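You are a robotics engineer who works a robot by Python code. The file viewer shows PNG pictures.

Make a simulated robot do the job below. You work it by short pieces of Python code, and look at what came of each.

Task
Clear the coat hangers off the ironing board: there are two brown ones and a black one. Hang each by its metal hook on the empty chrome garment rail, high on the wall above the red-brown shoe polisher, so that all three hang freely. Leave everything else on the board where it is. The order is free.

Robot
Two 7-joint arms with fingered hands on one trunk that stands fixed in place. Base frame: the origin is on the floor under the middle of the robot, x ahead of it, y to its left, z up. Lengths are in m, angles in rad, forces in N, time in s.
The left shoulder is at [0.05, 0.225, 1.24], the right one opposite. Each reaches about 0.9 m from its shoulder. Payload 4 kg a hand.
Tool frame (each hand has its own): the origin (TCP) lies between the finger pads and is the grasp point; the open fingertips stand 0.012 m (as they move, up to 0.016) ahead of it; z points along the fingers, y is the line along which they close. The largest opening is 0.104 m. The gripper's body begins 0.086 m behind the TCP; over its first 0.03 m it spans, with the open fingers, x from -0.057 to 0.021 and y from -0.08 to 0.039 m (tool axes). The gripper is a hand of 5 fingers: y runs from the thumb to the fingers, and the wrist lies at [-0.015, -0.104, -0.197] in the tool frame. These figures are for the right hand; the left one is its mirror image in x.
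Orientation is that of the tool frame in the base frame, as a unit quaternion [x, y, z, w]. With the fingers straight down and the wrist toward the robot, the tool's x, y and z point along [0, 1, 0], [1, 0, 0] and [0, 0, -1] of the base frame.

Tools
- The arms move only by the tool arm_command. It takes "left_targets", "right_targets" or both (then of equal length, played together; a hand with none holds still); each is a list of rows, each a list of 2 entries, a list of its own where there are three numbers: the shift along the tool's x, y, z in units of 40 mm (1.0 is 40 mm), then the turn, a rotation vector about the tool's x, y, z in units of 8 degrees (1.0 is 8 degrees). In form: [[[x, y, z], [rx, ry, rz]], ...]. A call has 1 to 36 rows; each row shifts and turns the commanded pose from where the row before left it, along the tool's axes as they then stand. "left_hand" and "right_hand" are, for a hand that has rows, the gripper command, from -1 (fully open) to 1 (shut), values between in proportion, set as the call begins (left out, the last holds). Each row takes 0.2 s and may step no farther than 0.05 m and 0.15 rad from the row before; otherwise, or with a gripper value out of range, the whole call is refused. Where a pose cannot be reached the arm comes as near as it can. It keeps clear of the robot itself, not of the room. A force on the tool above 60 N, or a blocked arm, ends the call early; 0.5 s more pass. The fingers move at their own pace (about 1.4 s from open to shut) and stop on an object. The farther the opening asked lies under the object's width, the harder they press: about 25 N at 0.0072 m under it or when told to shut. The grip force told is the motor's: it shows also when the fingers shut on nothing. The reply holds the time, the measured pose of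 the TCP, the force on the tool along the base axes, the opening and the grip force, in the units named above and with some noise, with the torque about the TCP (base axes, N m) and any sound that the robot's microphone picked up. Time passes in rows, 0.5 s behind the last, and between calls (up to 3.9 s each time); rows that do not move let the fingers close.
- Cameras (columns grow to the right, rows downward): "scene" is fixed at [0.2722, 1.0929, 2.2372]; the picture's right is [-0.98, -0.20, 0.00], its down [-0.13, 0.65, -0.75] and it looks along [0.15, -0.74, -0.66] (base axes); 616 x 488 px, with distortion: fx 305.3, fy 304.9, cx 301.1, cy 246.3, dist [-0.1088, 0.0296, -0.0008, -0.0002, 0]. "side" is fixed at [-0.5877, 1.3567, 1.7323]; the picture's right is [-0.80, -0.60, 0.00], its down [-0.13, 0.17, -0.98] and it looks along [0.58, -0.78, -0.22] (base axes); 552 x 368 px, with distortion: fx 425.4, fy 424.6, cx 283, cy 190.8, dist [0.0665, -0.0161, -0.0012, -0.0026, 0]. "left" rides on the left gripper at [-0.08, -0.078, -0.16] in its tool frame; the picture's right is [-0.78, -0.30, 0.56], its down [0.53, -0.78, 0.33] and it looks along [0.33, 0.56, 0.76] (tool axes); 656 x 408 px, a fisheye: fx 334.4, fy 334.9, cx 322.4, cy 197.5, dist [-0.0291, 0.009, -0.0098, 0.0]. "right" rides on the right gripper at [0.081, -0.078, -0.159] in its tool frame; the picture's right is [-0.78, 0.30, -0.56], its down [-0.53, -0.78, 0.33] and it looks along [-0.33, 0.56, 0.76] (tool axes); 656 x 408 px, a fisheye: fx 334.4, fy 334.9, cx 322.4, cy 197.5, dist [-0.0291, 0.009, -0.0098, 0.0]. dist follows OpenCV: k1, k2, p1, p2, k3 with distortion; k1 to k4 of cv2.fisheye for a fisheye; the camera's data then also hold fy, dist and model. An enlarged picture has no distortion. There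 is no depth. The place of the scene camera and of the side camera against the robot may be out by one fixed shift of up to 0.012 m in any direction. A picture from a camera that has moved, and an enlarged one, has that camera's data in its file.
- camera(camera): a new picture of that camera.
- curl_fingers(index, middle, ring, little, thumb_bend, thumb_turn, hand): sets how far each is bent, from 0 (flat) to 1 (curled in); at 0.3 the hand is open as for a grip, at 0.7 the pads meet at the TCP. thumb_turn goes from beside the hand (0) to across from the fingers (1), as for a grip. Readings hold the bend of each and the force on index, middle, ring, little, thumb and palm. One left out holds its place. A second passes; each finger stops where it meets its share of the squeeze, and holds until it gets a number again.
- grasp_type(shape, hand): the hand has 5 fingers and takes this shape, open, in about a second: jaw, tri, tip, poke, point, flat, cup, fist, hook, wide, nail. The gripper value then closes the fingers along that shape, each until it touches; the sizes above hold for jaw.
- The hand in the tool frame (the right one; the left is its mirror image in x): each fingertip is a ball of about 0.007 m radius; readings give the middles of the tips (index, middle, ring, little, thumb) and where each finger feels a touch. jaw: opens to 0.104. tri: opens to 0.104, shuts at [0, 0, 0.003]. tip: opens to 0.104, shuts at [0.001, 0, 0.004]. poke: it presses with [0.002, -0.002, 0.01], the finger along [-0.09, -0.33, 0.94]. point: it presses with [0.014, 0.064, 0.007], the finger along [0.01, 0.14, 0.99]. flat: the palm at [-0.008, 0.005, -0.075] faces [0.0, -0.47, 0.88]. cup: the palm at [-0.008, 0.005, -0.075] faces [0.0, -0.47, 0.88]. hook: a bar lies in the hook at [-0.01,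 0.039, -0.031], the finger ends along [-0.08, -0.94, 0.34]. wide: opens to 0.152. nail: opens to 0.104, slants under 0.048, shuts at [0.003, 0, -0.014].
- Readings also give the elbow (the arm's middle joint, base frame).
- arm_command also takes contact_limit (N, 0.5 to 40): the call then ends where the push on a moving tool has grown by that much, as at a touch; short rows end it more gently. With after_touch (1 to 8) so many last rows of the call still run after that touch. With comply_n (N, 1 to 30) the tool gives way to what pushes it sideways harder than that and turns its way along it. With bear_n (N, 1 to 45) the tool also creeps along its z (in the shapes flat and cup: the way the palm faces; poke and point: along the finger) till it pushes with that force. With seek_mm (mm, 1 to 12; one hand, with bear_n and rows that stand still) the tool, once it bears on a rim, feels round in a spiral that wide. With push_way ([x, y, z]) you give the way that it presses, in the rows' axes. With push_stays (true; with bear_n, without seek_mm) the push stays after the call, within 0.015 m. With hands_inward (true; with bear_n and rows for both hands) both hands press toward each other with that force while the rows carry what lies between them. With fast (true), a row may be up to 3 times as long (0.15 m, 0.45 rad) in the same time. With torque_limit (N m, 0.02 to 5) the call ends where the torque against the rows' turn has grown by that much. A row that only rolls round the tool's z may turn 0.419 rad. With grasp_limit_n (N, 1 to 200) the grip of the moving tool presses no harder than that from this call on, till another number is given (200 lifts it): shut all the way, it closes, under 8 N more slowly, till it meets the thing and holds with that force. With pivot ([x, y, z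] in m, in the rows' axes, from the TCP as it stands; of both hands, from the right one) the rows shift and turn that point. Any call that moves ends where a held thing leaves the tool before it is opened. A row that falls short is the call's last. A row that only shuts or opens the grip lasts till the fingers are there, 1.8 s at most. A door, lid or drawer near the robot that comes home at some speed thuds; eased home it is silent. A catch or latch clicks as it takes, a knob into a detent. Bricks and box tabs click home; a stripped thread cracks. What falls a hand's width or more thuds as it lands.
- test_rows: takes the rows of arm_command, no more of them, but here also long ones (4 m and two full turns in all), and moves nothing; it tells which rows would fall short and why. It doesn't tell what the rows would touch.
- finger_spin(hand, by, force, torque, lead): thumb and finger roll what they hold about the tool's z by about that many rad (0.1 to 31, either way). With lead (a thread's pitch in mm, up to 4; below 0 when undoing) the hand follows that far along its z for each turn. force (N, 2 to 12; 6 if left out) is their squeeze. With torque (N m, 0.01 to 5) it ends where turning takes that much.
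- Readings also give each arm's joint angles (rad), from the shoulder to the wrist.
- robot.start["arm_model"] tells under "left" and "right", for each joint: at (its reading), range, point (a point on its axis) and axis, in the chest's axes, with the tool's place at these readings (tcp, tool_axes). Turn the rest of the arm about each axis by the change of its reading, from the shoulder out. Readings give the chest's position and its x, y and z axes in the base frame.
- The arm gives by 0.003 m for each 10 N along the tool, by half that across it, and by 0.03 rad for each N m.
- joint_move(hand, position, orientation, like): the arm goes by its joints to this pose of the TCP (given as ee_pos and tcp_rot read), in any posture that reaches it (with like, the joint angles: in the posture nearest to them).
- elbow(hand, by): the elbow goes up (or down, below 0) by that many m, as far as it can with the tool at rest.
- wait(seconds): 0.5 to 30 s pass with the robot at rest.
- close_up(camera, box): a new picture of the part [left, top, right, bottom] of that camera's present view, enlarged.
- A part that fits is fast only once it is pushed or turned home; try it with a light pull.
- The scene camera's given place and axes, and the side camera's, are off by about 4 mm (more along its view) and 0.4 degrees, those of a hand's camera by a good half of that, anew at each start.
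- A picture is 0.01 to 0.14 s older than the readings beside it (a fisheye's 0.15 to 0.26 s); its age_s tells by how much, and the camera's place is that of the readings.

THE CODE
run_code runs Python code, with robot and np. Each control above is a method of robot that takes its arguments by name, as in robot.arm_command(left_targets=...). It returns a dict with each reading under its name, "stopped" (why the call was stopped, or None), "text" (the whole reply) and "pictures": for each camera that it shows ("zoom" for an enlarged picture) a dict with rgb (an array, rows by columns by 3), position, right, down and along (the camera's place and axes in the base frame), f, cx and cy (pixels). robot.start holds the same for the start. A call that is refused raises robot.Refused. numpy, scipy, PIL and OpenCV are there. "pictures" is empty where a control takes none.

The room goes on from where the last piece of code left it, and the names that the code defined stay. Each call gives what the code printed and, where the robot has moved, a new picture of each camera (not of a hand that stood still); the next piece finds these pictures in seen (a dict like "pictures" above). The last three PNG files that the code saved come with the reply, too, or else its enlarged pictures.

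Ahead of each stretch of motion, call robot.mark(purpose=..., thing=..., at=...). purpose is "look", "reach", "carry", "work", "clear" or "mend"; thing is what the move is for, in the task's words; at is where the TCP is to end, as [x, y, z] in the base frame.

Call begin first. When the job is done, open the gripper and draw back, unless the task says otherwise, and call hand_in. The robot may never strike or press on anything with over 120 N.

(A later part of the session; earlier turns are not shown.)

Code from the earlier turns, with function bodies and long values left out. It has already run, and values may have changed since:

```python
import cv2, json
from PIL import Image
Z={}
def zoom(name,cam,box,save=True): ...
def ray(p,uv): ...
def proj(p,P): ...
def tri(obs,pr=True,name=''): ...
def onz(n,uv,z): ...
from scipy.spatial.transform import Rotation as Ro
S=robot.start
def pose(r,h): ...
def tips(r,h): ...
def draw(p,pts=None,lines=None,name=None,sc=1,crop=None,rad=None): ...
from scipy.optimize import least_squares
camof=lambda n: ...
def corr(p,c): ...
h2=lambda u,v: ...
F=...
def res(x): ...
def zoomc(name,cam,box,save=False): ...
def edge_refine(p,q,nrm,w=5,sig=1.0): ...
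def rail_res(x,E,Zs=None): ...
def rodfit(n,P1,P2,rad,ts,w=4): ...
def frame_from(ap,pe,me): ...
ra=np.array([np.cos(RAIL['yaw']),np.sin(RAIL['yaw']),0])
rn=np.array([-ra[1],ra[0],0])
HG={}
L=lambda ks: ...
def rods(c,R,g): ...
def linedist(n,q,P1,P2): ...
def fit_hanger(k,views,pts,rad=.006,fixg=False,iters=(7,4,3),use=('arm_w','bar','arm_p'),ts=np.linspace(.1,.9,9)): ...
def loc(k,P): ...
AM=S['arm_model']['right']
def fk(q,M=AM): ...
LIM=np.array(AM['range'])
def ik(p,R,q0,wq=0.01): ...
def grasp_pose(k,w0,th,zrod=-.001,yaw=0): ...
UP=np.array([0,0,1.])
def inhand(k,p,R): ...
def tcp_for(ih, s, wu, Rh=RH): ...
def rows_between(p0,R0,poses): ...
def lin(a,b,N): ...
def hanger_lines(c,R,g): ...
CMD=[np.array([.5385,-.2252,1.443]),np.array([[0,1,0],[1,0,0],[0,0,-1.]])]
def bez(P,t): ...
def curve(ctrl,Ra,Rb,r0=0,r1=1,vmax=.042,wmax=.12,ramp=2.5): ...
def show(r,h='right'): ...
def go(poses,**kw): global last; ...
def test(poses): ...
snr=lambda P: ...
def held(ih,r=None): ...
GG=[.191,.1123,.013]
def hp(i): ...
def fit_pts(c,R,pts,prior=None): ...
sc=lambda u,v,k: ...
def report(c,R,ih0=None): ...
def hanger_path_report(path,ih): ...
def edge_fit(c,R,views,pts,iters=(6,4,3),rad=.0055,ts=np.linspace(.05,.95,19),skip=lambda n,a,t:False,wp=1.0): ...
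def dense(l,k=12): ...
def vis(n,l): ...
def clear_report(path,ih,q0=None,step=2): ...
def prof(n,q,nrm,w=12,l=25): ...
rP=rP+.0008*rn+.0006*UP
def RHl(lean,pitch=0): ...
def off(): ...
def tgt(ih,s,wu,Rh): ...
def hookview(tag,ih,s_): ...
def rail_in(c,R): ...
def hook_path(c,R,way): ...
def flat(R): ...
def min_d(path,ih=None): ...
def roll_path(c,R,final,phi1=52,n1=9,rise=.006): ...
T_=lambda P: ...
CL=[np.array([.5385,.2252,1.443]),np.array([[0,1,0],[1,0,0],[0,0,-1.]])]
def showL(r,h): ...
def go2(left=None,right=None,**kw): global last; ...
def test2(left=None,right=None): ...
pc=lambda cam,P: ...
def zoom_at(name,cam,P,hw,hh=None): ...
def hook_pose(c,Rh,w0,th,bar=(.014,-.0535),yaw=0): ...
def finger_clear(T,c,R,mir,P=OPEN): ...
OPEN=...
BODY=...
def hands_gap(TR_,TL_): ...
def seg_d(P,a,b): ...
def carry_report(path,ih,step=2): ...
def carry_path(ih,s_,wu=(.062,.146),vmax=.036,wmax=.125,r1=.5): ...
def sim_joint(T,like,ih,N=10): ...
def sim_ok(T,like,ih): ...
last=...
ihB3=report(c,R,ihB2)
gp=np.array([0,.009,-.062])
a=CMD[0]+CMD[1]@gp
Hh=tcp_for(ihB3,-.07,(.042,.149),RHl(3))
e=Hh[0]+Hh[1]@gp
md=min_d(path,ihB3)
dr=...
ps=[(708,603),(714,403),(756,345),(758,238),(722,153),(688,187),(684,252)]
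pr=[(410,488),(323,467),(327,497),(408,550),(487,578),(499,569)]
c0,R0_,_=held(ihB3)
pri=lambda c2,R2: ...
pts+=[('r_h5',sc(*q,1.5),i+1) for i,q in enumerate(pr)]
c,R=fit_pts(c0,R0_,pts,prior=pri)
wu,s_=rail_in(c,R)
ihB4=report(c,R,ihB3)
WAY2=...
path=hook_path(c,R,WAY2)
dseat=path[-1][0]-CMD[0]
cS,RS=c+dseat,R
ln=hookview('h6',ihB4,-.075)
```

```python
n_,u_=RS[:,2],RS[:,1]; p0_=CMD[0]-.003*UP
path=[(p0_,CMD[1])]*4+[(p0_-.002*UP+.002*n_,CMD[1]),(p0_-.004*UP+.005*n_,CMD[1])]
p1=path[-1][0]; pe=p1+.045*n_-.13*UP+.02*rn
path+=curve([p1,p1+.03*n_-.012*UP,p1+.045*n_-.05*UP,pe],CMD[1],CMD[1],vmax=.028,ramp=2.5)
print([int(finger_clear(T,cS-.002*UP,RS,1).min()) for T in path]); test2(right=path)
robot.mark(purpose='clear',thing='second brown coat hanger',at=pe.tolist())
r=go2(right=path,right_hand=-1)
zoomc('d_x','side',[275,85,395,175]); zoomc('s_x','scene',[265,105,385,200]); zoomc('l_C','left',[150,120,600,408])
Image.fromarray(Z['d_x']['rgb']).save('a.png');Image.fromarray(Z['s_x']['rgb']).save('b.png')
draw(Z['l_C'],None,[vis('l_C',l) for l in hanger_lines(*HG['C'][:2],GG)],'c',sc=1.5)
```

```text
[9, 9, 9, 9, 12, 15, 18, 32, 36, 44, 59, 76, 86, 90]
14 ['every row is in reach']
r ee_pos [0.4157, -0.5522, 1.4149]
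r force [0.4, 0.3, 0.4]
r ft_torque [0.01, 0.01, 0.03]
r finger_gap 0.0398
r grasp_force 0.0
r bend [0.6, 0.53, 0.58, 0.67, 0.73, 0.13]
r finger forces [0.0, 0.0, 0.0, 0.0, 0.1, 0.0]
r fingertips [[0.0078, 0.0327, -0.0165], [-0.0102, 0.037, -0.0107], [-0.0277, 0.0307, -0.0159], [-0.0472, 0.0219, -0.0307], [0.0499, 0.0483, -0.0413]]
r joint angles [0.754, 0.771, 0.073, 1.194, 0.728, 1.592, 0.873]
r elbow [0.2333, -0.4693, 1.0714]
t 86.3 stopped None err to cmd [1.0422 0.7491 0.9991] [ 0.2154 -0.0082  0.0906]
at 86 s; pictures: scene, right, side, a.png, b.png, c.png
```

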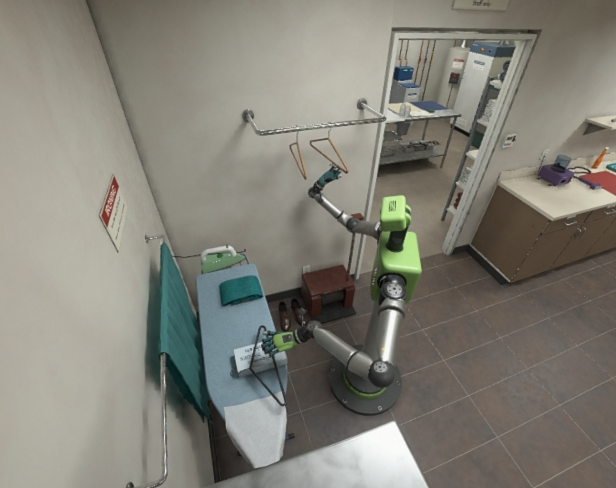

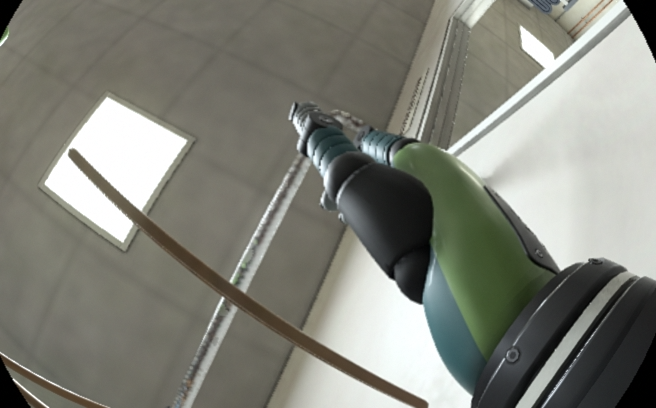

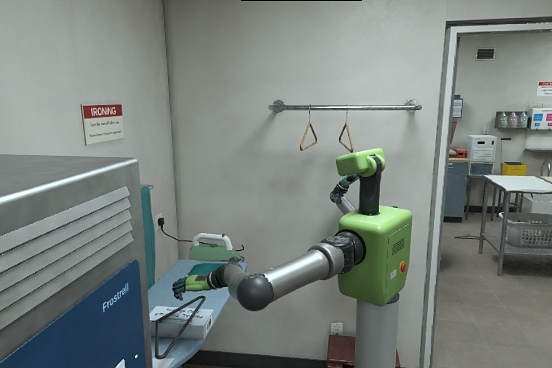

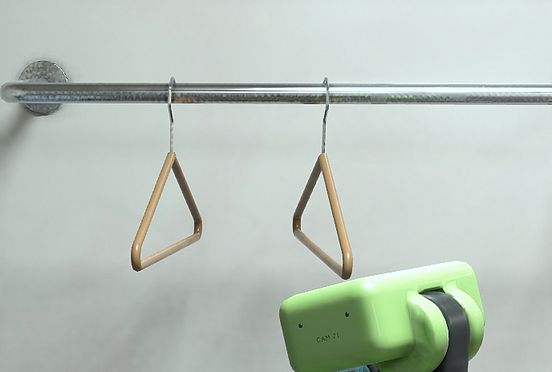

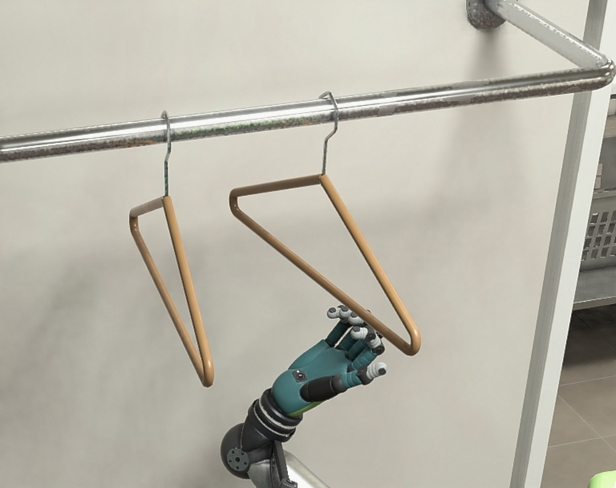

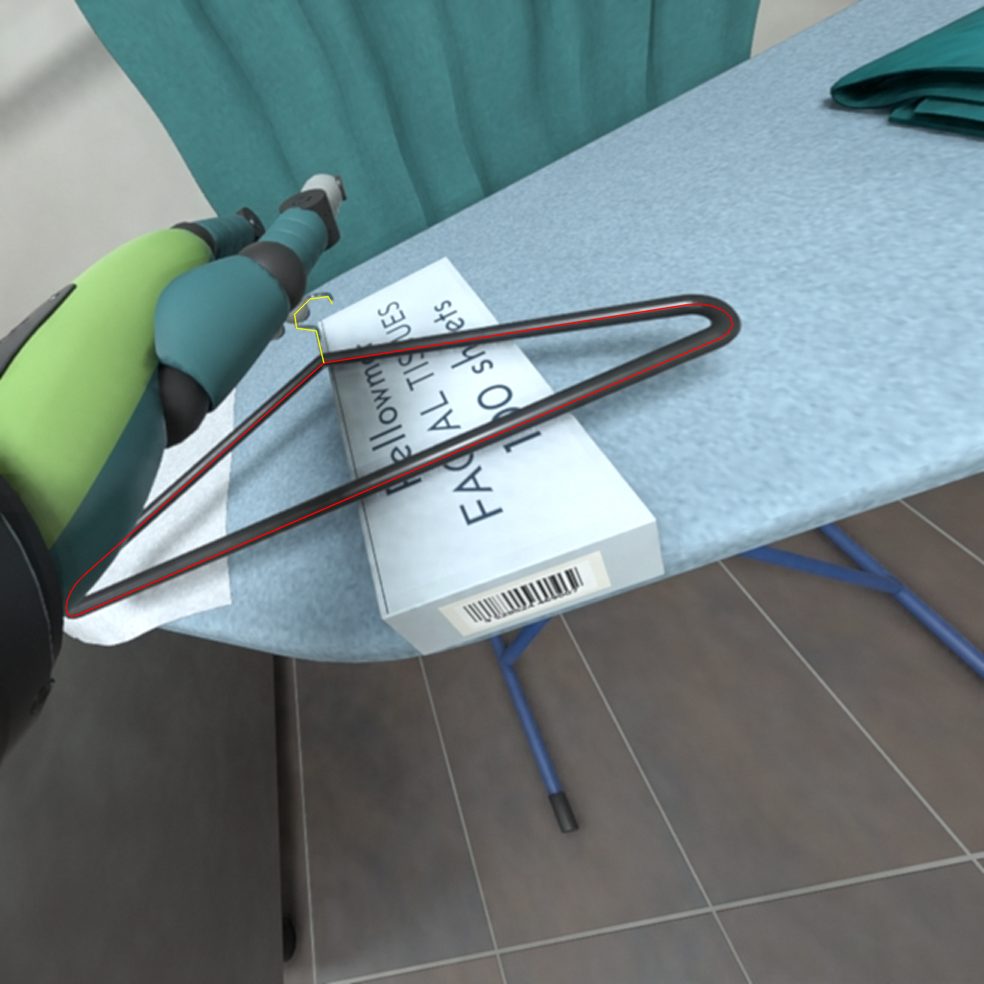

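```python
zoomc('l_C2','left',[290,150,590,340]); zoomc('d_x','side',[275,85,395,175]); zoomc('s_x','scene',[265,105,385,200])
c,R=edge_fit(HG['C'][0],HG['C'][1],['l_C','l_C2','s_black','d_black','l_black'],[(n,uv,0) for n,uv in F['C0'].items()],iters=(4,3,3),skip=lambda n,a,t:n=='l_C' and a=='arm_p' and t>.6)
print(c-HG['C'][0],R.T); HG['C'][:2]=[c,flat(R)]
AL=S['arm_model']['left']
def ikL(p,R,q0,wq=.003):
    def f(q):
        a,b,_,_=fk(q,AL); return np.r_[(a-p)*5,Ro.from_matrix(R@b.T).as_rotvec(),wq*(q-q0)]
    s=least_squares(f,np.clip(q0,LIM[:,0]+.011,LIM[:,1]-.011),bounds=(LIM[:,0]+.01,LIM[:,1]-.01)); return s.x,np.linalg.norm(s.fun[:6])
GC=hook_pose(HG['C'][0],HG['C'][1],-.063,22,(.0135,-.054),-12); preC=GC[0]+.065*UP
print([int(finger_clear((GC[0]+d*UP,GC[1]),*HG['C'][:2],-1).min()) for d in(.065,.05,.04,.03,.02,.01,0)],finger_clear(GC,*HG['C'][:2],-1))
qL=np.array(last['left_joint angles'])
for like in (qL,[1.8,1.4,-2.0,2.1,-2.5,1.1,-1.6],[2.1,1.2,-2.0,2.1,-2.2,1.3,-1.9],[.3,1.0,-.5,2.1,-1,-1,1.5]):
    q,e=ikL(*GC,np.array(like,float)); print(q.round(2),round(e,4),fk(q,AL)[2][3].round(2))
pathL=curve([CL[0],preC+.035*UP,preC],CL[1],GC[1],0,1,vmax=.025,wmax=.08,ramp=2); test2(left=pathL+[GC])
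Image.fromarray(np.hstack([Z['s_x']['rgb'],cv2.resize(Z['d_x']['rgb'],(724,488))])).save('a.png')
```

```text
edges 513 med 0.58
[0.0003 0.0004 0.0021] [[ 0.4846 -0.8746 -0.0119]
 [ 0.8746  0.4847 -0.0111]
 [ 0.0155 -0.005   0.9999]]
[31, 20, 14, 12, 11, 10, 7] [29. 39. 37. 26. 32. 22. 20. 21. 26. 12.  7. 13. 23. 10. 15.]
[-0.28  0.81  0.21  1.91 -2.85  0.74 -2.27] 0.0001 [0.   0.48 1.01]
[-0.28  0.81  0.21  1.91 -2.85  0.74 -2.27] 0.0001 [0.   0.48 1.01]
[-0.28  0.81  0.21  1.91 -2.85  0.74 -2.27] 0.0001 [0.   0.48 1.01]
[ 0.05  1.46 -0.63  1.91 -0.11 -0.67  1.97] 0.0 [0.07 0.57 1.19]
8 ['every row is in reach']
at 86 s; pictures: scene, side, a.png
```

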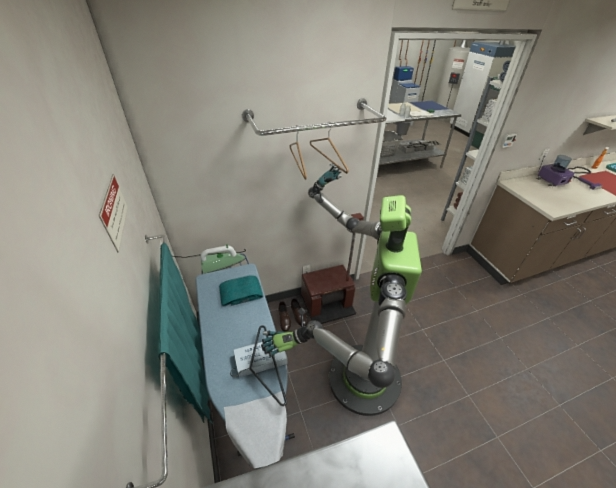

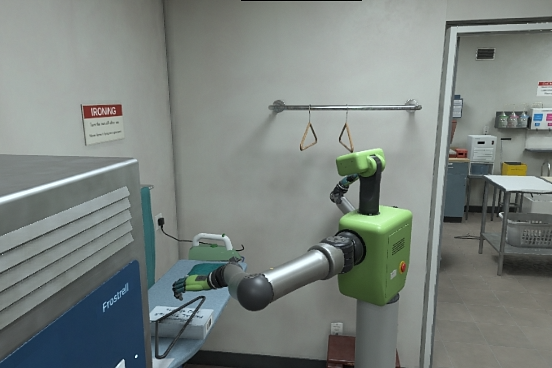

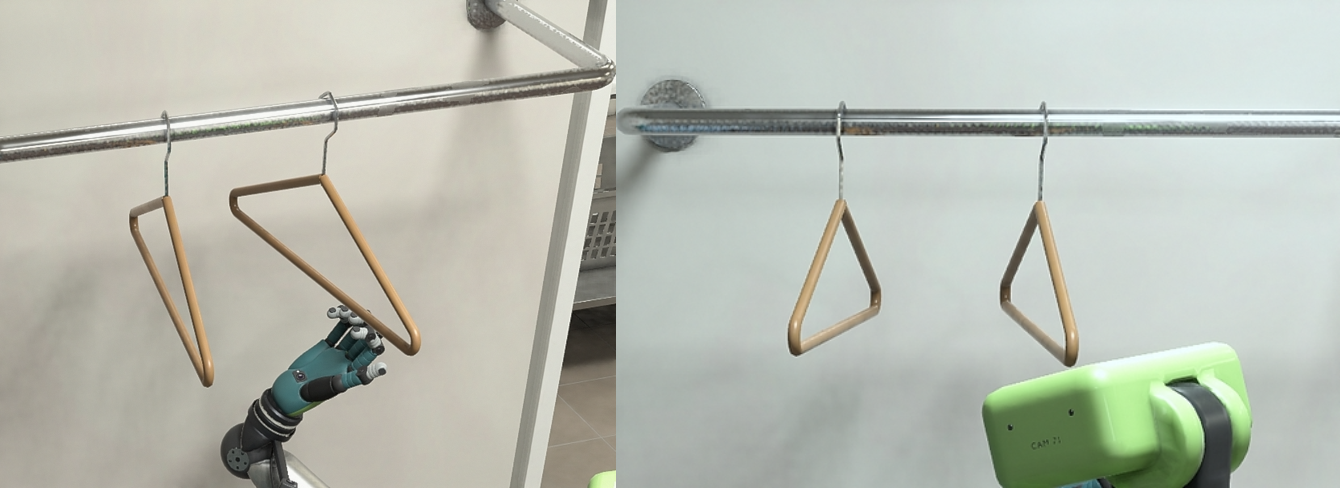

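```python
def scan(T,M,q):
    sh=fk(q,M)[2][1]; Wt=np.array([.015 if M is AL else -.015,-.104,-.197]); W=T[0]+T[1]@Wt; d=W-sh; D=np.linalg.norm(d); d/=D
    a=(D*D+.3506**2-.3306**2)/(2*D); r=np.sqrt(max(0,.3506**2-a*a)); e1=-UP+d*d[2]; e1/=np.linalg.norm(e1); e2=np.cross(d,e1)*(1 if M is AL else -1)
    if e2[1]*(1 if M is AL else -1)<0: e2=-e2
    for ph in range(0,181,20):
        E=sh+a*d+r*(np.cos(np.radians(ph))*e1+np.sin(np.radians(ph))*e2)
        def f(x):
            p,R,J,_=fk(x,M); return np.r_[(p-T[0])*5,Ro.from_matrix(T[1]@R.T).as_rotvec(),(J[3]-E)*.5]
        q=least_squares(f,q).x; print(ph,q.round(2),fk(q,M)[2][3].round(2))
scan(GC,AL,np.array([-.28,.81,.21,1.91,-2.85,.74,-2.27]))
RHo=Ro.from_rotvec(-rn*np.radians(-20)).as_matrix()@np.c_[-rn,ra,UP]; print(RHo.T@np.c_[ra,rn,UP])
cHo=rP*[1,1,0]+.35*ra+.275*rn+(.937+.2036*np.sin(np.radians(20)))*UP
ihC=(GC[1].T@(HG['C'][0]-GC[0]),GC[1].T@HG['C'][1]); RLo=RHo@ihC[1].T; TLo=(cHo-RLo@ihC[0],RLo)
scan(TLo,AL,np.array([.6,.2,-.6,1.5,-3.2,1.2,-1.]))
```

```text
0 [ 0.1   0.08  0.69  1.91 -2.76  1.06 -3.31] [0.1  0.27 0.9 ]
20 [-0.06  0.31  0.51  1.91 -2.74  0.94 -2.99] [0.05 0.34 0.91]
40 [-0.19  0.56  0.35  1.91 -2.77  0.83 -2.64] [0.01 0.42 0.95]
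60 [-0.28  0.83  0.2   1.91 -2.86  0.74 -2.25] [0.   0.49 1.01]
80 [-0.34  1.1   0.03  1.91 -3.01  0.68 -1.81] [0.02 0.54 1.09]
100 [-0.23  1.38 -0.28  1.91 -3.19  0.66 -1.33] [0.05 0.57 1.17]
120 [ 1.89  1.45 -2.61  1.91 -3.36  0.7  -0.87] [0.11 0.57 1.24]
140 [ 2.19  1.18 -3.12  1.91 -3.47  0.78 -0.45] [0.17 0.55 1.3 ]
160 [ 2.15  0.9  -3.3   1.91 -3.53  0.89 -0.09] [0.24 0.5  1.34]
180 [ 2.06  0.63 -3.45  1.91 -3.54  1.    0.25] [0.3  0.44 1.36]
[[-0.     -1.     -0.    ]
 [ 0.9397 -0.     -0.342 ]
 [ 0.342  -0.      0.9397]]
0 [ 0.61 -0.31 -0.41  1.46 -3.6   1.58 -2.2 ] [0.26 0.11 0.98]
20 [ 0.73 -0.11 -0.65  1.46 -3.34  1.65 -1.98] [0.29 0.17 0.99]
40 [ 0.89  0.05 -0.91  1.46 -3.06  1.67 -1.74] [0.33 0.23 1.03]
60 [ 1.08  0.16 -1.2   1.46 -2.79  1.62 -1.5 ] [0.36 0.26 1.08]
80 [ 1.31  0.21 -1.51  1.46 -2.53  1.5  -1.29] [0.38 0.28 1.15]
100 [ 1.54  0.19 -1.82  1.46 -2.31  1.35 -1.11] [0.4  0.27 1.22]
120 [ 1.75  0.1  -2.12  1.46 -2.1   1.15 -0.96] [0.4  0.24 1.29]
140 [ 1.92 -0.04 -2.39  1.46 -1.9   0.94 -0.85] [0.38 0.2  1.35]
160 [ 2.06 -0.22 -2.64  1.46 -1.7   0.7  -0.78] [0.36 0.14 1.38]
180 [ 2.14 -0.43 -2.88  1.46 -1.44  0.46 -0.78] [0.33 0.07 1.4 ]
at 86 s; pictures: none, as the robot has not moved
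```

```python
qL=np.array(last['left_joint angles']); print(qL)
scan(tuple(CL),AL,np.array([-.28,.81,.21,1.91,-2.85,.74,-2.27])); print()
scan((preC,GC[1]),AL,np.array([-.28,.81,.21,1.91,-2.85,.74,-2.27]))
HL=np.r_[OPEN,[[.081,-.078,-.159],[.1,-.078,-.159],[-.015,-.104,-.197]]]*[-1,1,1]
for up,like in ((.065,[-.2,.85,.1,1.95,.3,-.85,.9]),(.10,[-.2,.85,.1,1.95,.3,-.85,.9]),(.10,[1.2,1.45,-1.6,2.0,0,-.8,1.8])):
    q1,e=ikL(GC[0]+up*UP,GC[1],np.array(like)); print(up,q1.round(2),e)
    for t in np.linspace(0,1,9):
        p,R,J,_=fk(qL+(q1-qL)*t,AL); P=p+HL@R.T; print('  ',round(t,2),p.round(3),'zmin',P[:,2].min().round(3),'elbow',J[3].round(2))
```

```text
[ 1.529  1.497 -1.81   2.161 -2.854  0.972 -1.415]
0 [ 0.26  0.13  0.47  2.16 -3.    1.39 -3.03] [0.16 0.28 0.91]
20 [ 0.14  0.41  0.32  2.16 -2.92  1.33 -2.71] [0.11 0.37 0.93]
40 [ 0.05  0.7   0.18  2.16 -2.85  1.25 -2.4 ] [0.08 0.45 0.98]
60 [ 0.    1.    0.04  2.16 -2.82  1.16 -2.07] [0.07 0.52 1.05]
80 [ 0.05  1.3  -0.19  2.16 -2.82  1.06 -1.74] [0.07 0.56 1.14]
100 [ 1.79  1.49 -2.09  2.16 -2.86  0.96 -1.38] [0.1  0.57 1.24]
120 [ 2.57  1.22 -3.04  2.16 -2.95  0.89 -1.  ] [0.13 0.55 1.33]
140 [ 2.57  0.92 -3.22  2.16 -3.07  0.84 -0.59] [0.18 0.5  1.41]
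160 [ 2.51  0.62 -3.36  2.16 -3.2   0.84 -0.16] [0.23 0.43 1.46]
180 [ 2.41  0.34 -3.5   2.16 -3.32  0.88  0.25] [0.28 0.35 1.47]

0 [ 0.17  0.14  0.68  2.01 -2.79  1.24 -3.23] [0.12 0.29 0.9 ]
20 [ 0.    0.38  0.53  2.01 -2.73  1.13 -2.93] [0.07 0.36 0.92]
40 [-0.14  0.64  0.4   2.01 -2.71  1.   -2.62] [0.03 0.44 0.96]
60 [-0.28  0.9   0.29  2.01 -2.74  0.88 -2.27] [0.01 0.5  1.03]
80 [-0.42  1.18  0.22  2.01 -2.83  0.77 -1.89] [0.02 0.55 1.11]
100 [-0.74  1.46  0.33  2.01 -2.98  0.7  -1.45] [0.04 0.57 1.2 ]
120 [-3.52  1.39  2.9   2.01 -3.18  0.68 -0.97] [0.09 0.57 1.29]
140 [-3.73  1.11  2.91  2.01 -3.36  0.72 -0.5 ] [0.15 0.54 1.36]
160 [-3.87  0.83  2.82  2.01 -3.49  0.81 -0.08] [0.22 0.49 1.4 ]
180 [-4.    0.57  2.71  2.01 -3.56  0.92  0.29] [0.28 0.42 1.42]
0.065 [-0.28  0.92  0.29  2.01  0.4  -0.87  0.89] 3.923811050755188e-06
   0.0 [0.532 0.422 1.022] zmin 1.042 elbow [0.09 0.57 1.23]
   0.12 [0.533 0.308 1.014] zmin 1.002 elbow [0.12 0.57 1.22]
   0.25 [0.532 0.215 1.057] zmin 1.002 elbow [0.14 0.56 1.2 ]
   0.38 [0.545 0.177 1.125] zmin 1.049 elbow [0.14 0.56 1.17]
   0.5 [0.574 0.205 1.18 ] zmin 1.1 elbow [0.14 0.55 1.14]
   0.62 [0.604 0.282 1.184] zmin 1.045 elbow [0.13 0.54 1.1 ]
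   0.75 [0.611 0.375 1.13 ] zmin 1.028 elbow [0.1  0.53 1.07]
   0.88 [0.577 0.451 1.041] zmin 1.055 elbow [0.06 0.52 1.05]
   1.0 [0.507 0.494 0.955] zmin 0.974 elbow [0.01 0.51 1.04]
0.1 [-0.27  0.96  0.34  2.06  0.47 -0.95  0.87] 5.329914625153173e-06
   0.0 [0.532 0.422 1.022] zmin 1.042 elbow [0.09 0.57 1.23]
   0.12 [0.533 0.306 1.019] zmin 1.006 elbow [0.12 0.57 1.22]
   0.25 [0.531 0.213 1.069] zmin 1.013 elbow [0.13 0.56 1.2 ]
   0.38 [0.543 0.178 1.146] zmin 1.069 elbow [0.14 0.56 1.18]
   0.5 [0.572 0.212 1.206] zmin 1.126 elbow [0.14 0.55 1.14]
   0.62 [0.601 0.294 1.213] zmin 1.067 elbow [0.12 0.54 1.11]
   0.75 [0.607 0.387 1.16 ] zmin 1.055 elbow [0.1  0.53 1.08]
   0.88 [0.574 0.459 1.073] zmin 1.085 elbow [0.06 0.53 1.06]
   1.0 [0.507 0.494 0.99 ] zmin 1.009 elbow [0.02 0.52 1.05]
0.1 [ 1.2   1.64 -1.58  2.06  0.25 -0.7   1.72] 7.998456446517038e-06
   0.0 [0.532 0.422 1.022] zmin 1.042 elbow [0.09 0.57 1.23]
   0.12 [0.515 0.36  0.998] zmin 0.986 elbow [0.09 0.57 1.23]
   0.25 [0.509 0.315 1.014] zmin 0.967 elbow [0.08 0.57 1.23]
   0.38 [0.519 0.304 1.046] zmin 0.978 elbow [0.08 0.57 1.23]
   0.5 [0.536 0.326 1.07 ] zmin 0.997 elbow [0.07 0.58 1.23]
   0.62 [0.549 0.369 1.074] zmin 1.015 elbow [0.06 0.58 1.23]
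   0.75 [0.55  0.417 1.057] zmin 1.023 elbow [0.06 0.58 1.24]
   0.88 [0.535 0.46  1.027] zmin 1.054 elbow [0.05 0.58 1.24]
   1.0 [0.507 0.494 0.99 ] zmin 1.009 elbow [0.04 0.58 1.24]
at 86 s; pictures: none, as the robot has not moved
```

```python
def handover(tilt,s_=.32,n_=.27,yaw=0):
    Rh=Ro.from_rotvec(UP*np.radians(yaw)).as_matrix()@Ro.from_rotvec(rn*np.radians(tilt)).as_matrix()@np.c_[-rn,ra,UP]
    return rP*[1,1,0]+s_*ra+n_*rn+(.9365+.2036*np.sin(np.radians(tilt)))*UP,Rh
cHo,RHo=handover(10); print(RHo.T@np.c_[ra,rn,UP])
RLo=RHo@ihC[1].T; TLo=(cHo-RLo@ihC[0],RLo); scan(TLo,AL,np.array([.6,.2,-.6,1.5,-3.2,1.2,-1.]))
GRo=hook_pose(cHo,RHo,.072,72,(.0125,-.0565),12); print(); scan(GRo,AM,np.array([.4,.2,.1,1.1,-.3,.6,.9]))
preC=GC[0]+.075*UP
pathL=curve([CL[0],preC+.03*UP,preC],CL[1],GC[1],0,1,vmax=.02,wmax=.06,ramp=2)
lift=curve([GC[0],GC[0]+.12*UP,TLo[0]+.12*UP,TLo[0]+.03*UP],GC[1],TLo[1],.1,.9,vmax=.035,ramp=2.5)
test2(left=pathL+[GC]+lift[:36-len(pathL)-2]+[TLo]); print(len(pathL),len(lift))
```

```text
[[-0.     -1.     -0.    ]
 [ 0.9848 -0.     -0.1736]
 [ 0.1736 -0.      0.9848]]
0 [ 0.47 -0.29 -0.52  1.49 -3.79  1.42 -2.1 ] [0.21 0.11 0.95]
20 [ 0.61 -0.11 -0.76  1.49 -3.55  1.54 -1.89] [0.26 0.17 0.96]
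40 [ 0.78  0.03 -1.02  1.49 -3.3   1.61 -1.66] [0.3  0.22 1.  ]
60 [ 0.99  0.13 -1.3   1.49 -3.04  1.62 -1.42] [0.35 0.25 1.05]
80 [ 1.22  0.16 -1.59  1.49 -2.78  1.56 -1.18] [0.38 0.26 1.12]
100 [ 1.45  0.12 -1.89  1.49 -2.54  1.45 -0.96] [0.4  0.25 1.19]
120 [ 1.66  0.02 -2.16  1.49 -2.33  1.29 -0.78] [0.4  0.21 1.26]
140 [ 1.83 -0.14 -2.42  1.49 -2.14  1.1  -0.62] [0.39 0.16 1.31]
160 [ 1.96 -0.32 -2.65  1.49 -1.96  0.89 -0.48] [0.36 0.1  1.35]
180 [ 2.06 -0.54 -2.88  1.49 -1.78  0.65 -0.38] [0.32 0.04 1.36]

0 [ 0.45  0.04  0.08  1.18 -1.39  0.76  1.58] [ 0.22 -0.24  0.93]
20 [ 0.46  0.22 -0.22  1.18 -1.01  0.58  1.46] [ 0.22 -0.3   0.94]
40 [ 0.54  0.4  -0.54  1.18 -0.46  0.44  1.16] [ 0.23 -0.35  0.97]
60 [ 0.67  0.54 -0.9   1.18  0.27  0.42  0.68] [ 0.25 -0.39  1.01]
80 [ 0.87  0.62 -1.3   1.18  0.88  0.53  0.31] [ 0.28 -0.41  1.05]
100 [ 1.11  0.63 -1.74  1.18  1.3   0.71  0.16] [ 0.31 -0.42  1.11]
120 [ 1.32  0.57 -2.15  1.18  1.61  0.91  0.12] [ 0.34 -0.4   1.15]
140 [ 1.47  0.44 -2.52  1.18  1.87  1.1   0.16] [ 0.37 -0.36  1.19]
160 [ 1.56  0.27 -2.84  1.18  2.13  1.28  0.25] [ 0.39 -0.31  1.22]
180 [ 1.59  0.08 -3.14  1.18  2.39  1.44  0.38] [ 0.4  -0.25  1.23]
29 ['left hand would fall short: row 12, 13, 14, 15, 16, 17, 18, 19, 20, 21, 22, 23, 24, 25, 26, 27, 28, 29 (row 12: joint 5 at its end (1 is at the shoulder); short by 0.015 m and 0.0 rad; another posture of the arm reaches the last pose)']
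7 20
at 86 s; pictures: scene, side
```

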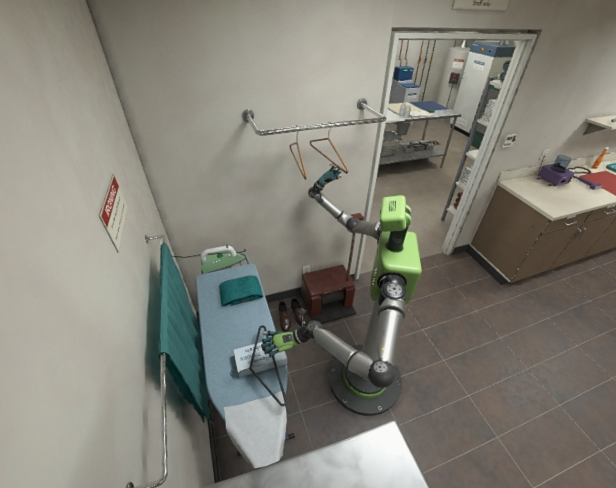

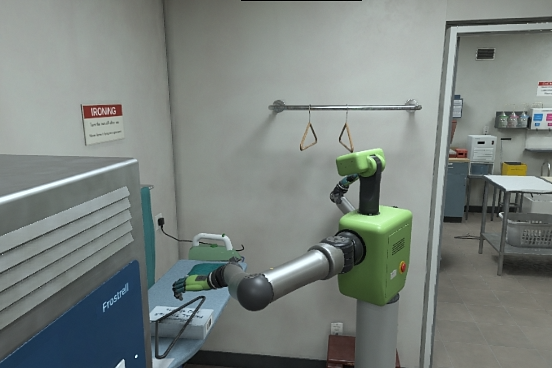

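```python
gpL=np.array([0,.009,-.062])
def planC(th,tilt,r1):
    GC=hook_pose(HG['C'][0],HG['C'][1],-.063,th,(.0135,-.054),-11); preC=GC[0]+.075*UP
    ihC=(GC[1].T@(HG['C'][0]-GC[0]),GC[1].T@HG['C'][1])
    cHo,RHo=handover(tilt,.335,.275); RLo=RHo@ihC[1].T; TLo=(cHo-RLo@ihC[0],RLo)
    pathL=curve([CL[0],preC+.03*UP,preC],CL[1],GC[1],0,1,vmax=.02,wmax=.06,ramp=2)
    a=GC[0]+GC[1]@gpL; e=TLo[0]+TLo[1]@gpL+.03*UP
    lift=[(p-R_@gpL,R_) for p,R_ in curve([a,a+.17*UP,a+.17*UP-.1*ra-.1*rn,e+.05*UP+.1*rn,e],GC[1],TLo[1],.03,r1,vmax=.038,ramp=2.5)]
    return GC,pathL,lift,ihC,TLo
for th,tilt,r1 in((22,28,.4),(22,28,.25),(18,28,.35),(18,22,.35)):
    GC,pathL,lift,ihC,TLo=planC(th,tilt,r1); print(th,tilt,r1); test2(left=pathL+[GC]+lift)
    print('  hook z',[round(float(hanger_lines(p+R_@ihC[0],R_@ihC[1],GG)[1][:,2].min()),3) for p,R_ in lift][:12])
```

```text
22 28 0.4
29 ['every row is in reach']
  hook z [0.951, 0.972, 0.994, 1.0, 0.998, 0.994, 0.99, 0.99, 0.996, 1.001, 1.004, 1.005]
22 28 0.25
29 ['every row is in reach']
  hook z [0.951, 0.972, 0.978, 0.972, 0.963, 0.957, 0.969, 0.984, 0.994, 1.0, 1.003, 1.005]
18 28 0.35
30 ['every row is in reach']
  hook z [0.951, 0.972, 0.99, 0.992, 0.989, 0.983, 0.98, 0.987, 0.996, 1.001, 1.004, 1.005]
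18 22 0.35
30 ['every row is in reach']
  hook z [0.951, 0.972, 0.993, 1.0, 0.999, 0.997, 0.999, 1.007, 1.013, 1.016, 1.016, 1.016]
at 86 s; pictures: scene, side
```

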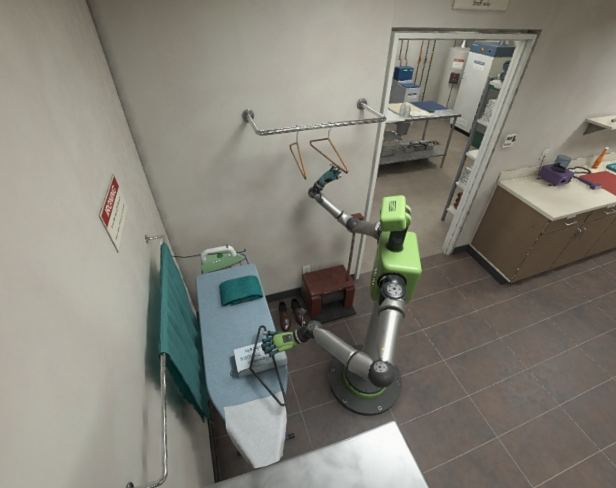

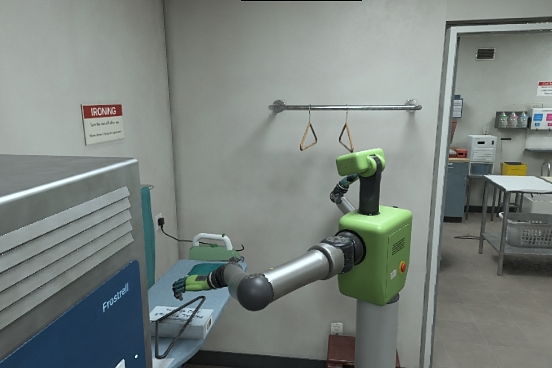

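```python
for cam in ['scene','side','left']:
    r=robot.camera(camera=cam); p=r['pictures'][cam]
    Image.fromarray(p['rgb']).resize((p['rgb'].shape[1]*2,p['rgb'].shape[0]*2),Image.BICUBIC).save('v_'+cam+'.png')
```

```text
at 86 s; pictures: v_scene.png, v_side.png, v_left.png
```

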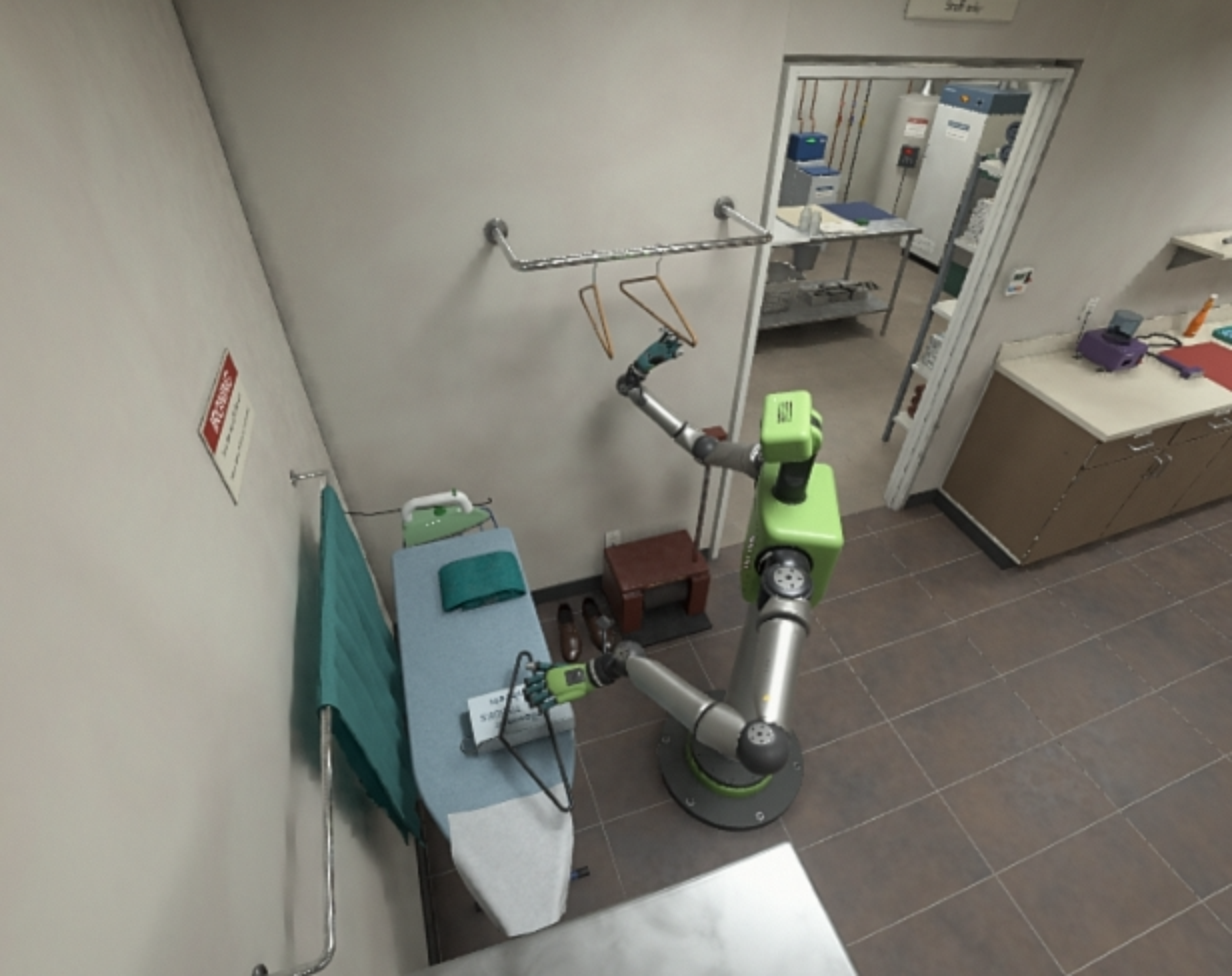

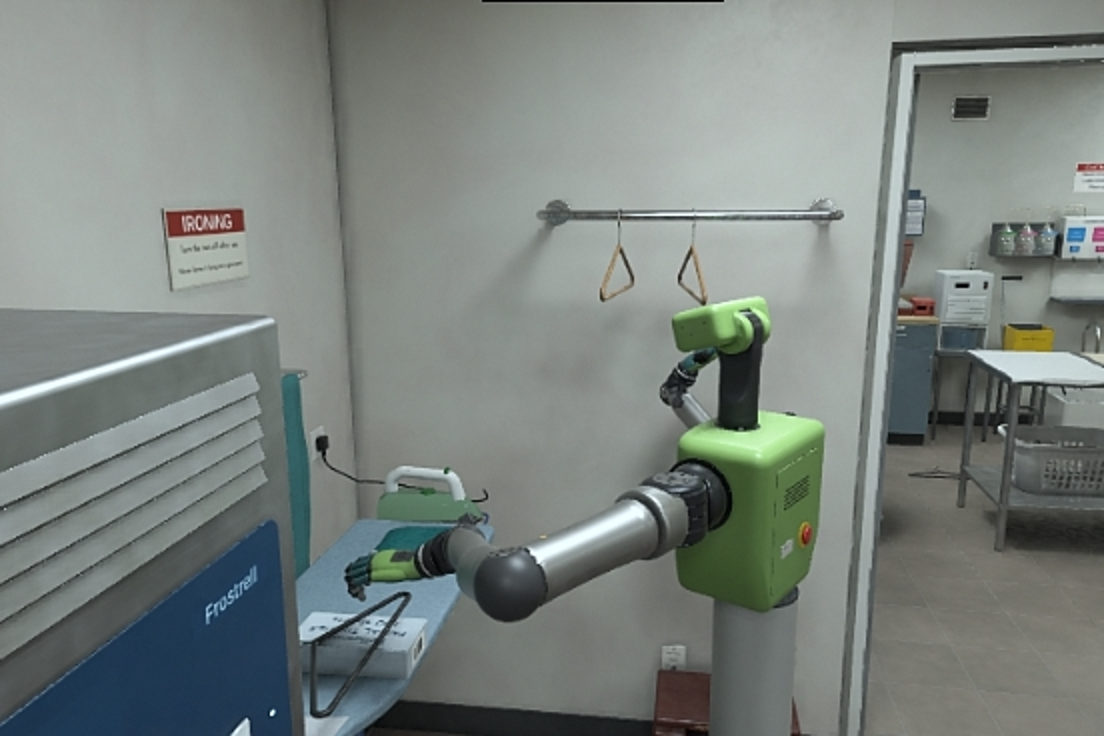

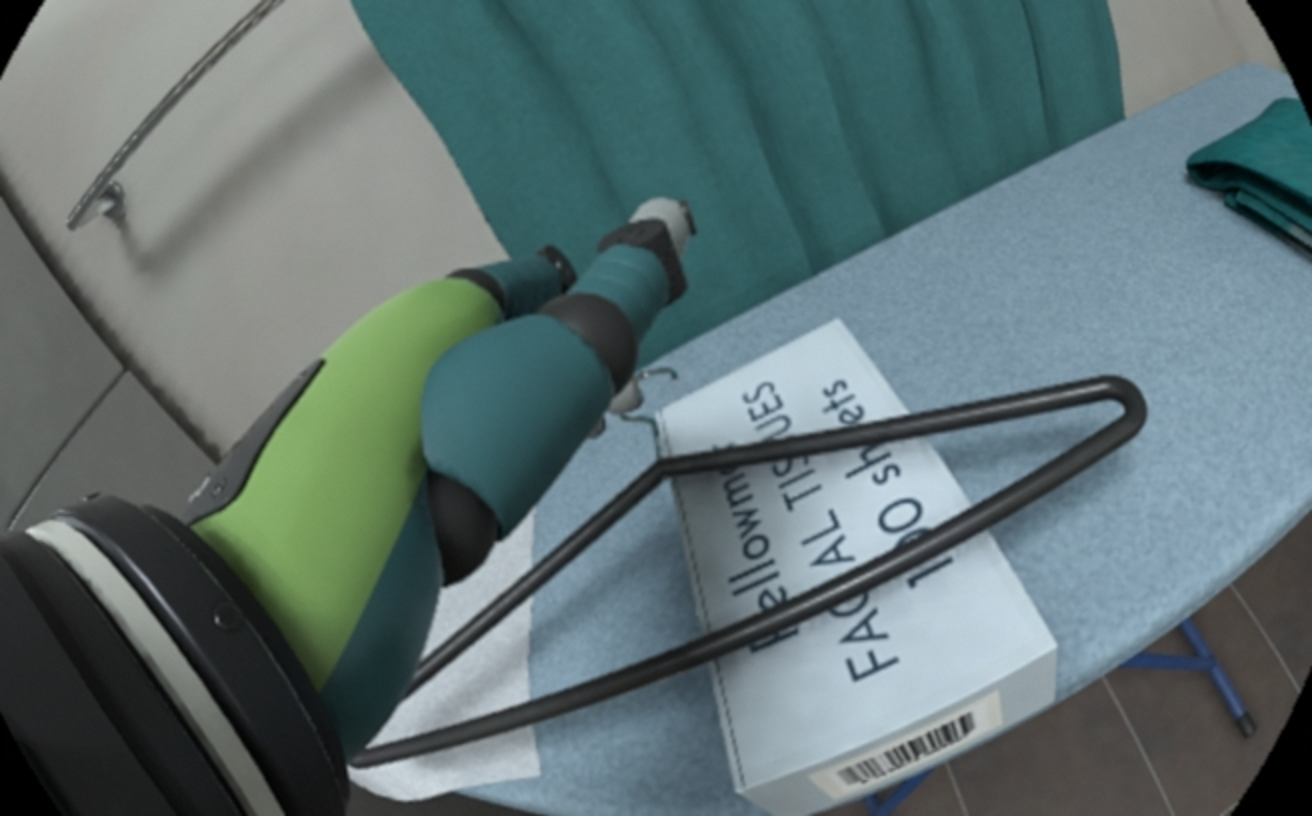

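```python
GC,pathL,lift,ihC,TLo=planC(22,28,.4)
cC,RC=HG['C'][0],HG['C'][1]
print(len(pathL),len(lift))
print('OPEN',OPEN)
print('clear',finger_clear(GC,cC,RC,-1))
Q=GC[0]+(OPEN*[-1,1,1])@GC[1].T
print('tips in hanger frame',((Q-cC)@RC).round(3))
print('tips now', ((tips(last,'left')-cC)@RC).round(3) if 'left_fingertips' in last else None)
print('tcp in hanger',((GC[0]-cC)@RC).round(3))
test2(left=pathL+[GC]+lift)
for p,R in pathL: print(((p-cC)@RC).round(3))
print(BODY)
```

```text
7 21
OPEN [[ 0.008   0.034  -0.016 ]
 [-0.01    0.038  -0.009 ]
 [-0.028   0.034  -0.013 ]
 [-0.048   0.025  -0.028 ]
 [ 0.008   0.05   -0.022 ]
 [-0.009   0.056  -0.014 ]
 [-0.03    0.05   -0.02  ]
 [-0.055   0.036  -0.0355]
 [ 0.01    0.063  -0.043 ]
 [-0.009   0.066  -0.037 ]
 [-0.033   0.059  -0.042 ]
 [-0.057   0.043  -0.055 ]
 [ 0.049   0.049  -0.044 ]
 [ 0.043   0.034  -0.054 ]
 [ 0.04    0.02   -0.0635]
 [ 0.037   0.006  -0.073 ]]
clear [29. 39. 37. 25. 31. 22. 20. 21. 26. 12.  8. 13. 23. 10. 14.]
tips in hanger frame [[-0.048  0.032 -0.025]
 [-0.064  0.04  -0.034]
 [-0.083  0.036 -0.035]
 [-0.105  0.024 -0.028]
 [-0.049  0.045 -0.014]
 [-0.064  0.055 -0.022]
 [-0.086  0.048 -0.023]
 [-0.113  0.032 -0.018]
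 [-0.051  0.049  0.01 ]
 [-0.069  0.056  0.003]
 [-0.093  0.049  0.   ]
 [-0.119  0.031  0.002]
 [-0.013  0.033  0.013]
 [-0.021  0.016  0.015]
 [-0.026 -0.     0.018]
 [-0.03  -0.017  0.021]]
tips now [[ 0.028  0.017  0.108]
 [ 0.011  0.024  0.1  ]
 [-0.007  0.018  0.099]
 [-0.029  0.004  0.104]
 [ 0.062  0.019  0.145]]
tcp in hanger [-0.053  0.007 -0.054]
29 ['every row is in reach']
[ 0.019 -0.005  0.074]
[ 0.005 -0.003  0.069]
[-0.013  0.     0.061]
[-0.031  0.003  0.052]
[-0.045  0.006  0.039]
[-0.052  0.007  0.026]
[-0.053  0.007  0.021]
[([0.049, 0.049, -0.044], 0.008), ([0.043, 0.034, -0.054], 0.009), ([0.037, 0.006, -0.073], 0.011), ([0.025, -0.008, -0.085], 0.015), ([0.081, -0.078, -0.159], 0.022), ([0.05, -0.078, -0.16], 0.012), ([-0.015, -0.104, -0.197], 0.048), ([-0.015, -0.07, -0.15], 0.04), ([-0.012, -0.02, -0.105], 0.035)]
at 86 s; pictures: scene, side
```

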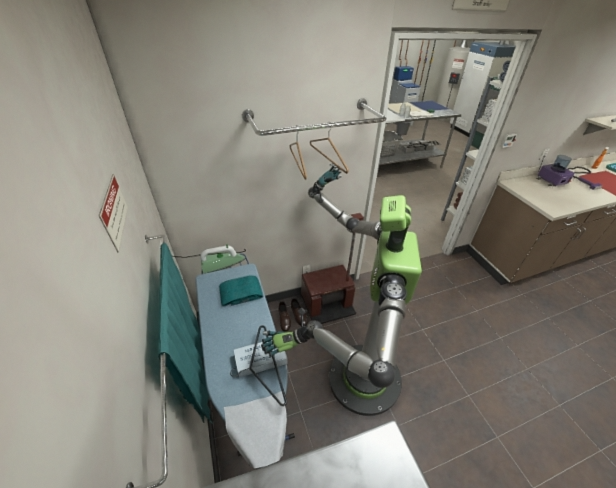

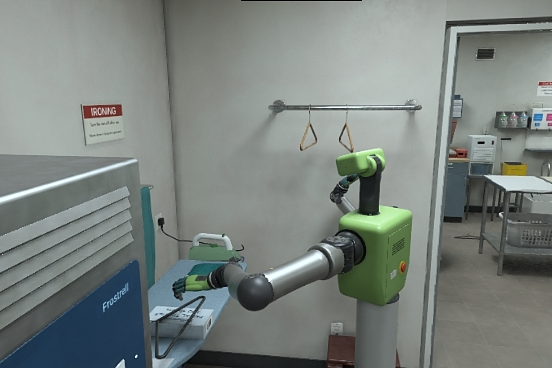

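```python
robot.mark(purpose='reach',thing='black coat hanger',at=GC[0].round(3).tolist())
r=go2(left=pathL)
zoomc('l_C3','left',[100,60,656,408]); 
ln=[vis('l_C3',l) for l in hanger_lines(cC,RC,GG)]
draw(Z['l_C3'],tips(last,'left'),ln,'a',sc=2,rad=.007)
zoom_at('d_C3','side',cC,50); draw(Z['d_C3'],tips(last,'left'),list(hanger_lines(cC,RC,GG)),'b',sc=2,rad=.007)
zoom_at('s_C3','scene',cC,55); draw(Z['s_C3'],tips(last,'left'),list(hanger_lines(cC,RC,GG)),'c',sc=2,rad=.007)
```

```text
l ee_pos [0.5057, 0.4941, 0.9651]
l force [-0.2, -0.4, 0.1]
l ft_torque [-0.03, -0.06, -0.03]
l finger_gap 0.0401
l grasp_force 0.0
l bend [0.6, 0.53, 0.58, 0.67, 0.77, 0.13]
l finger forces [0.1, 0.1, 0.0, 0.0, 0.0, 0.1]
l fingertips [[-0.0077, 0.0331, -0.0165], [0.0102, 0.0372, -0.0102], [0.0276, 0.031, -0.0155], [0.0476, 0.0203, -0.0296], [-0.0482, 0.0498, -0.0424]]
l joint angles [-0.246, 0.869, 0.316, 2.035, -2.738, 0.941, -2.325]
l elbow [0.0152, 0.4948, 1.0206]
t 91.0 stopped None err to cmd [-0.5183 -1.0374  0.6216] [ 0.0713 -0.2845  0.2147]
at 91 s; pictures: scene, left, side, a.png, b.png, c.png
```

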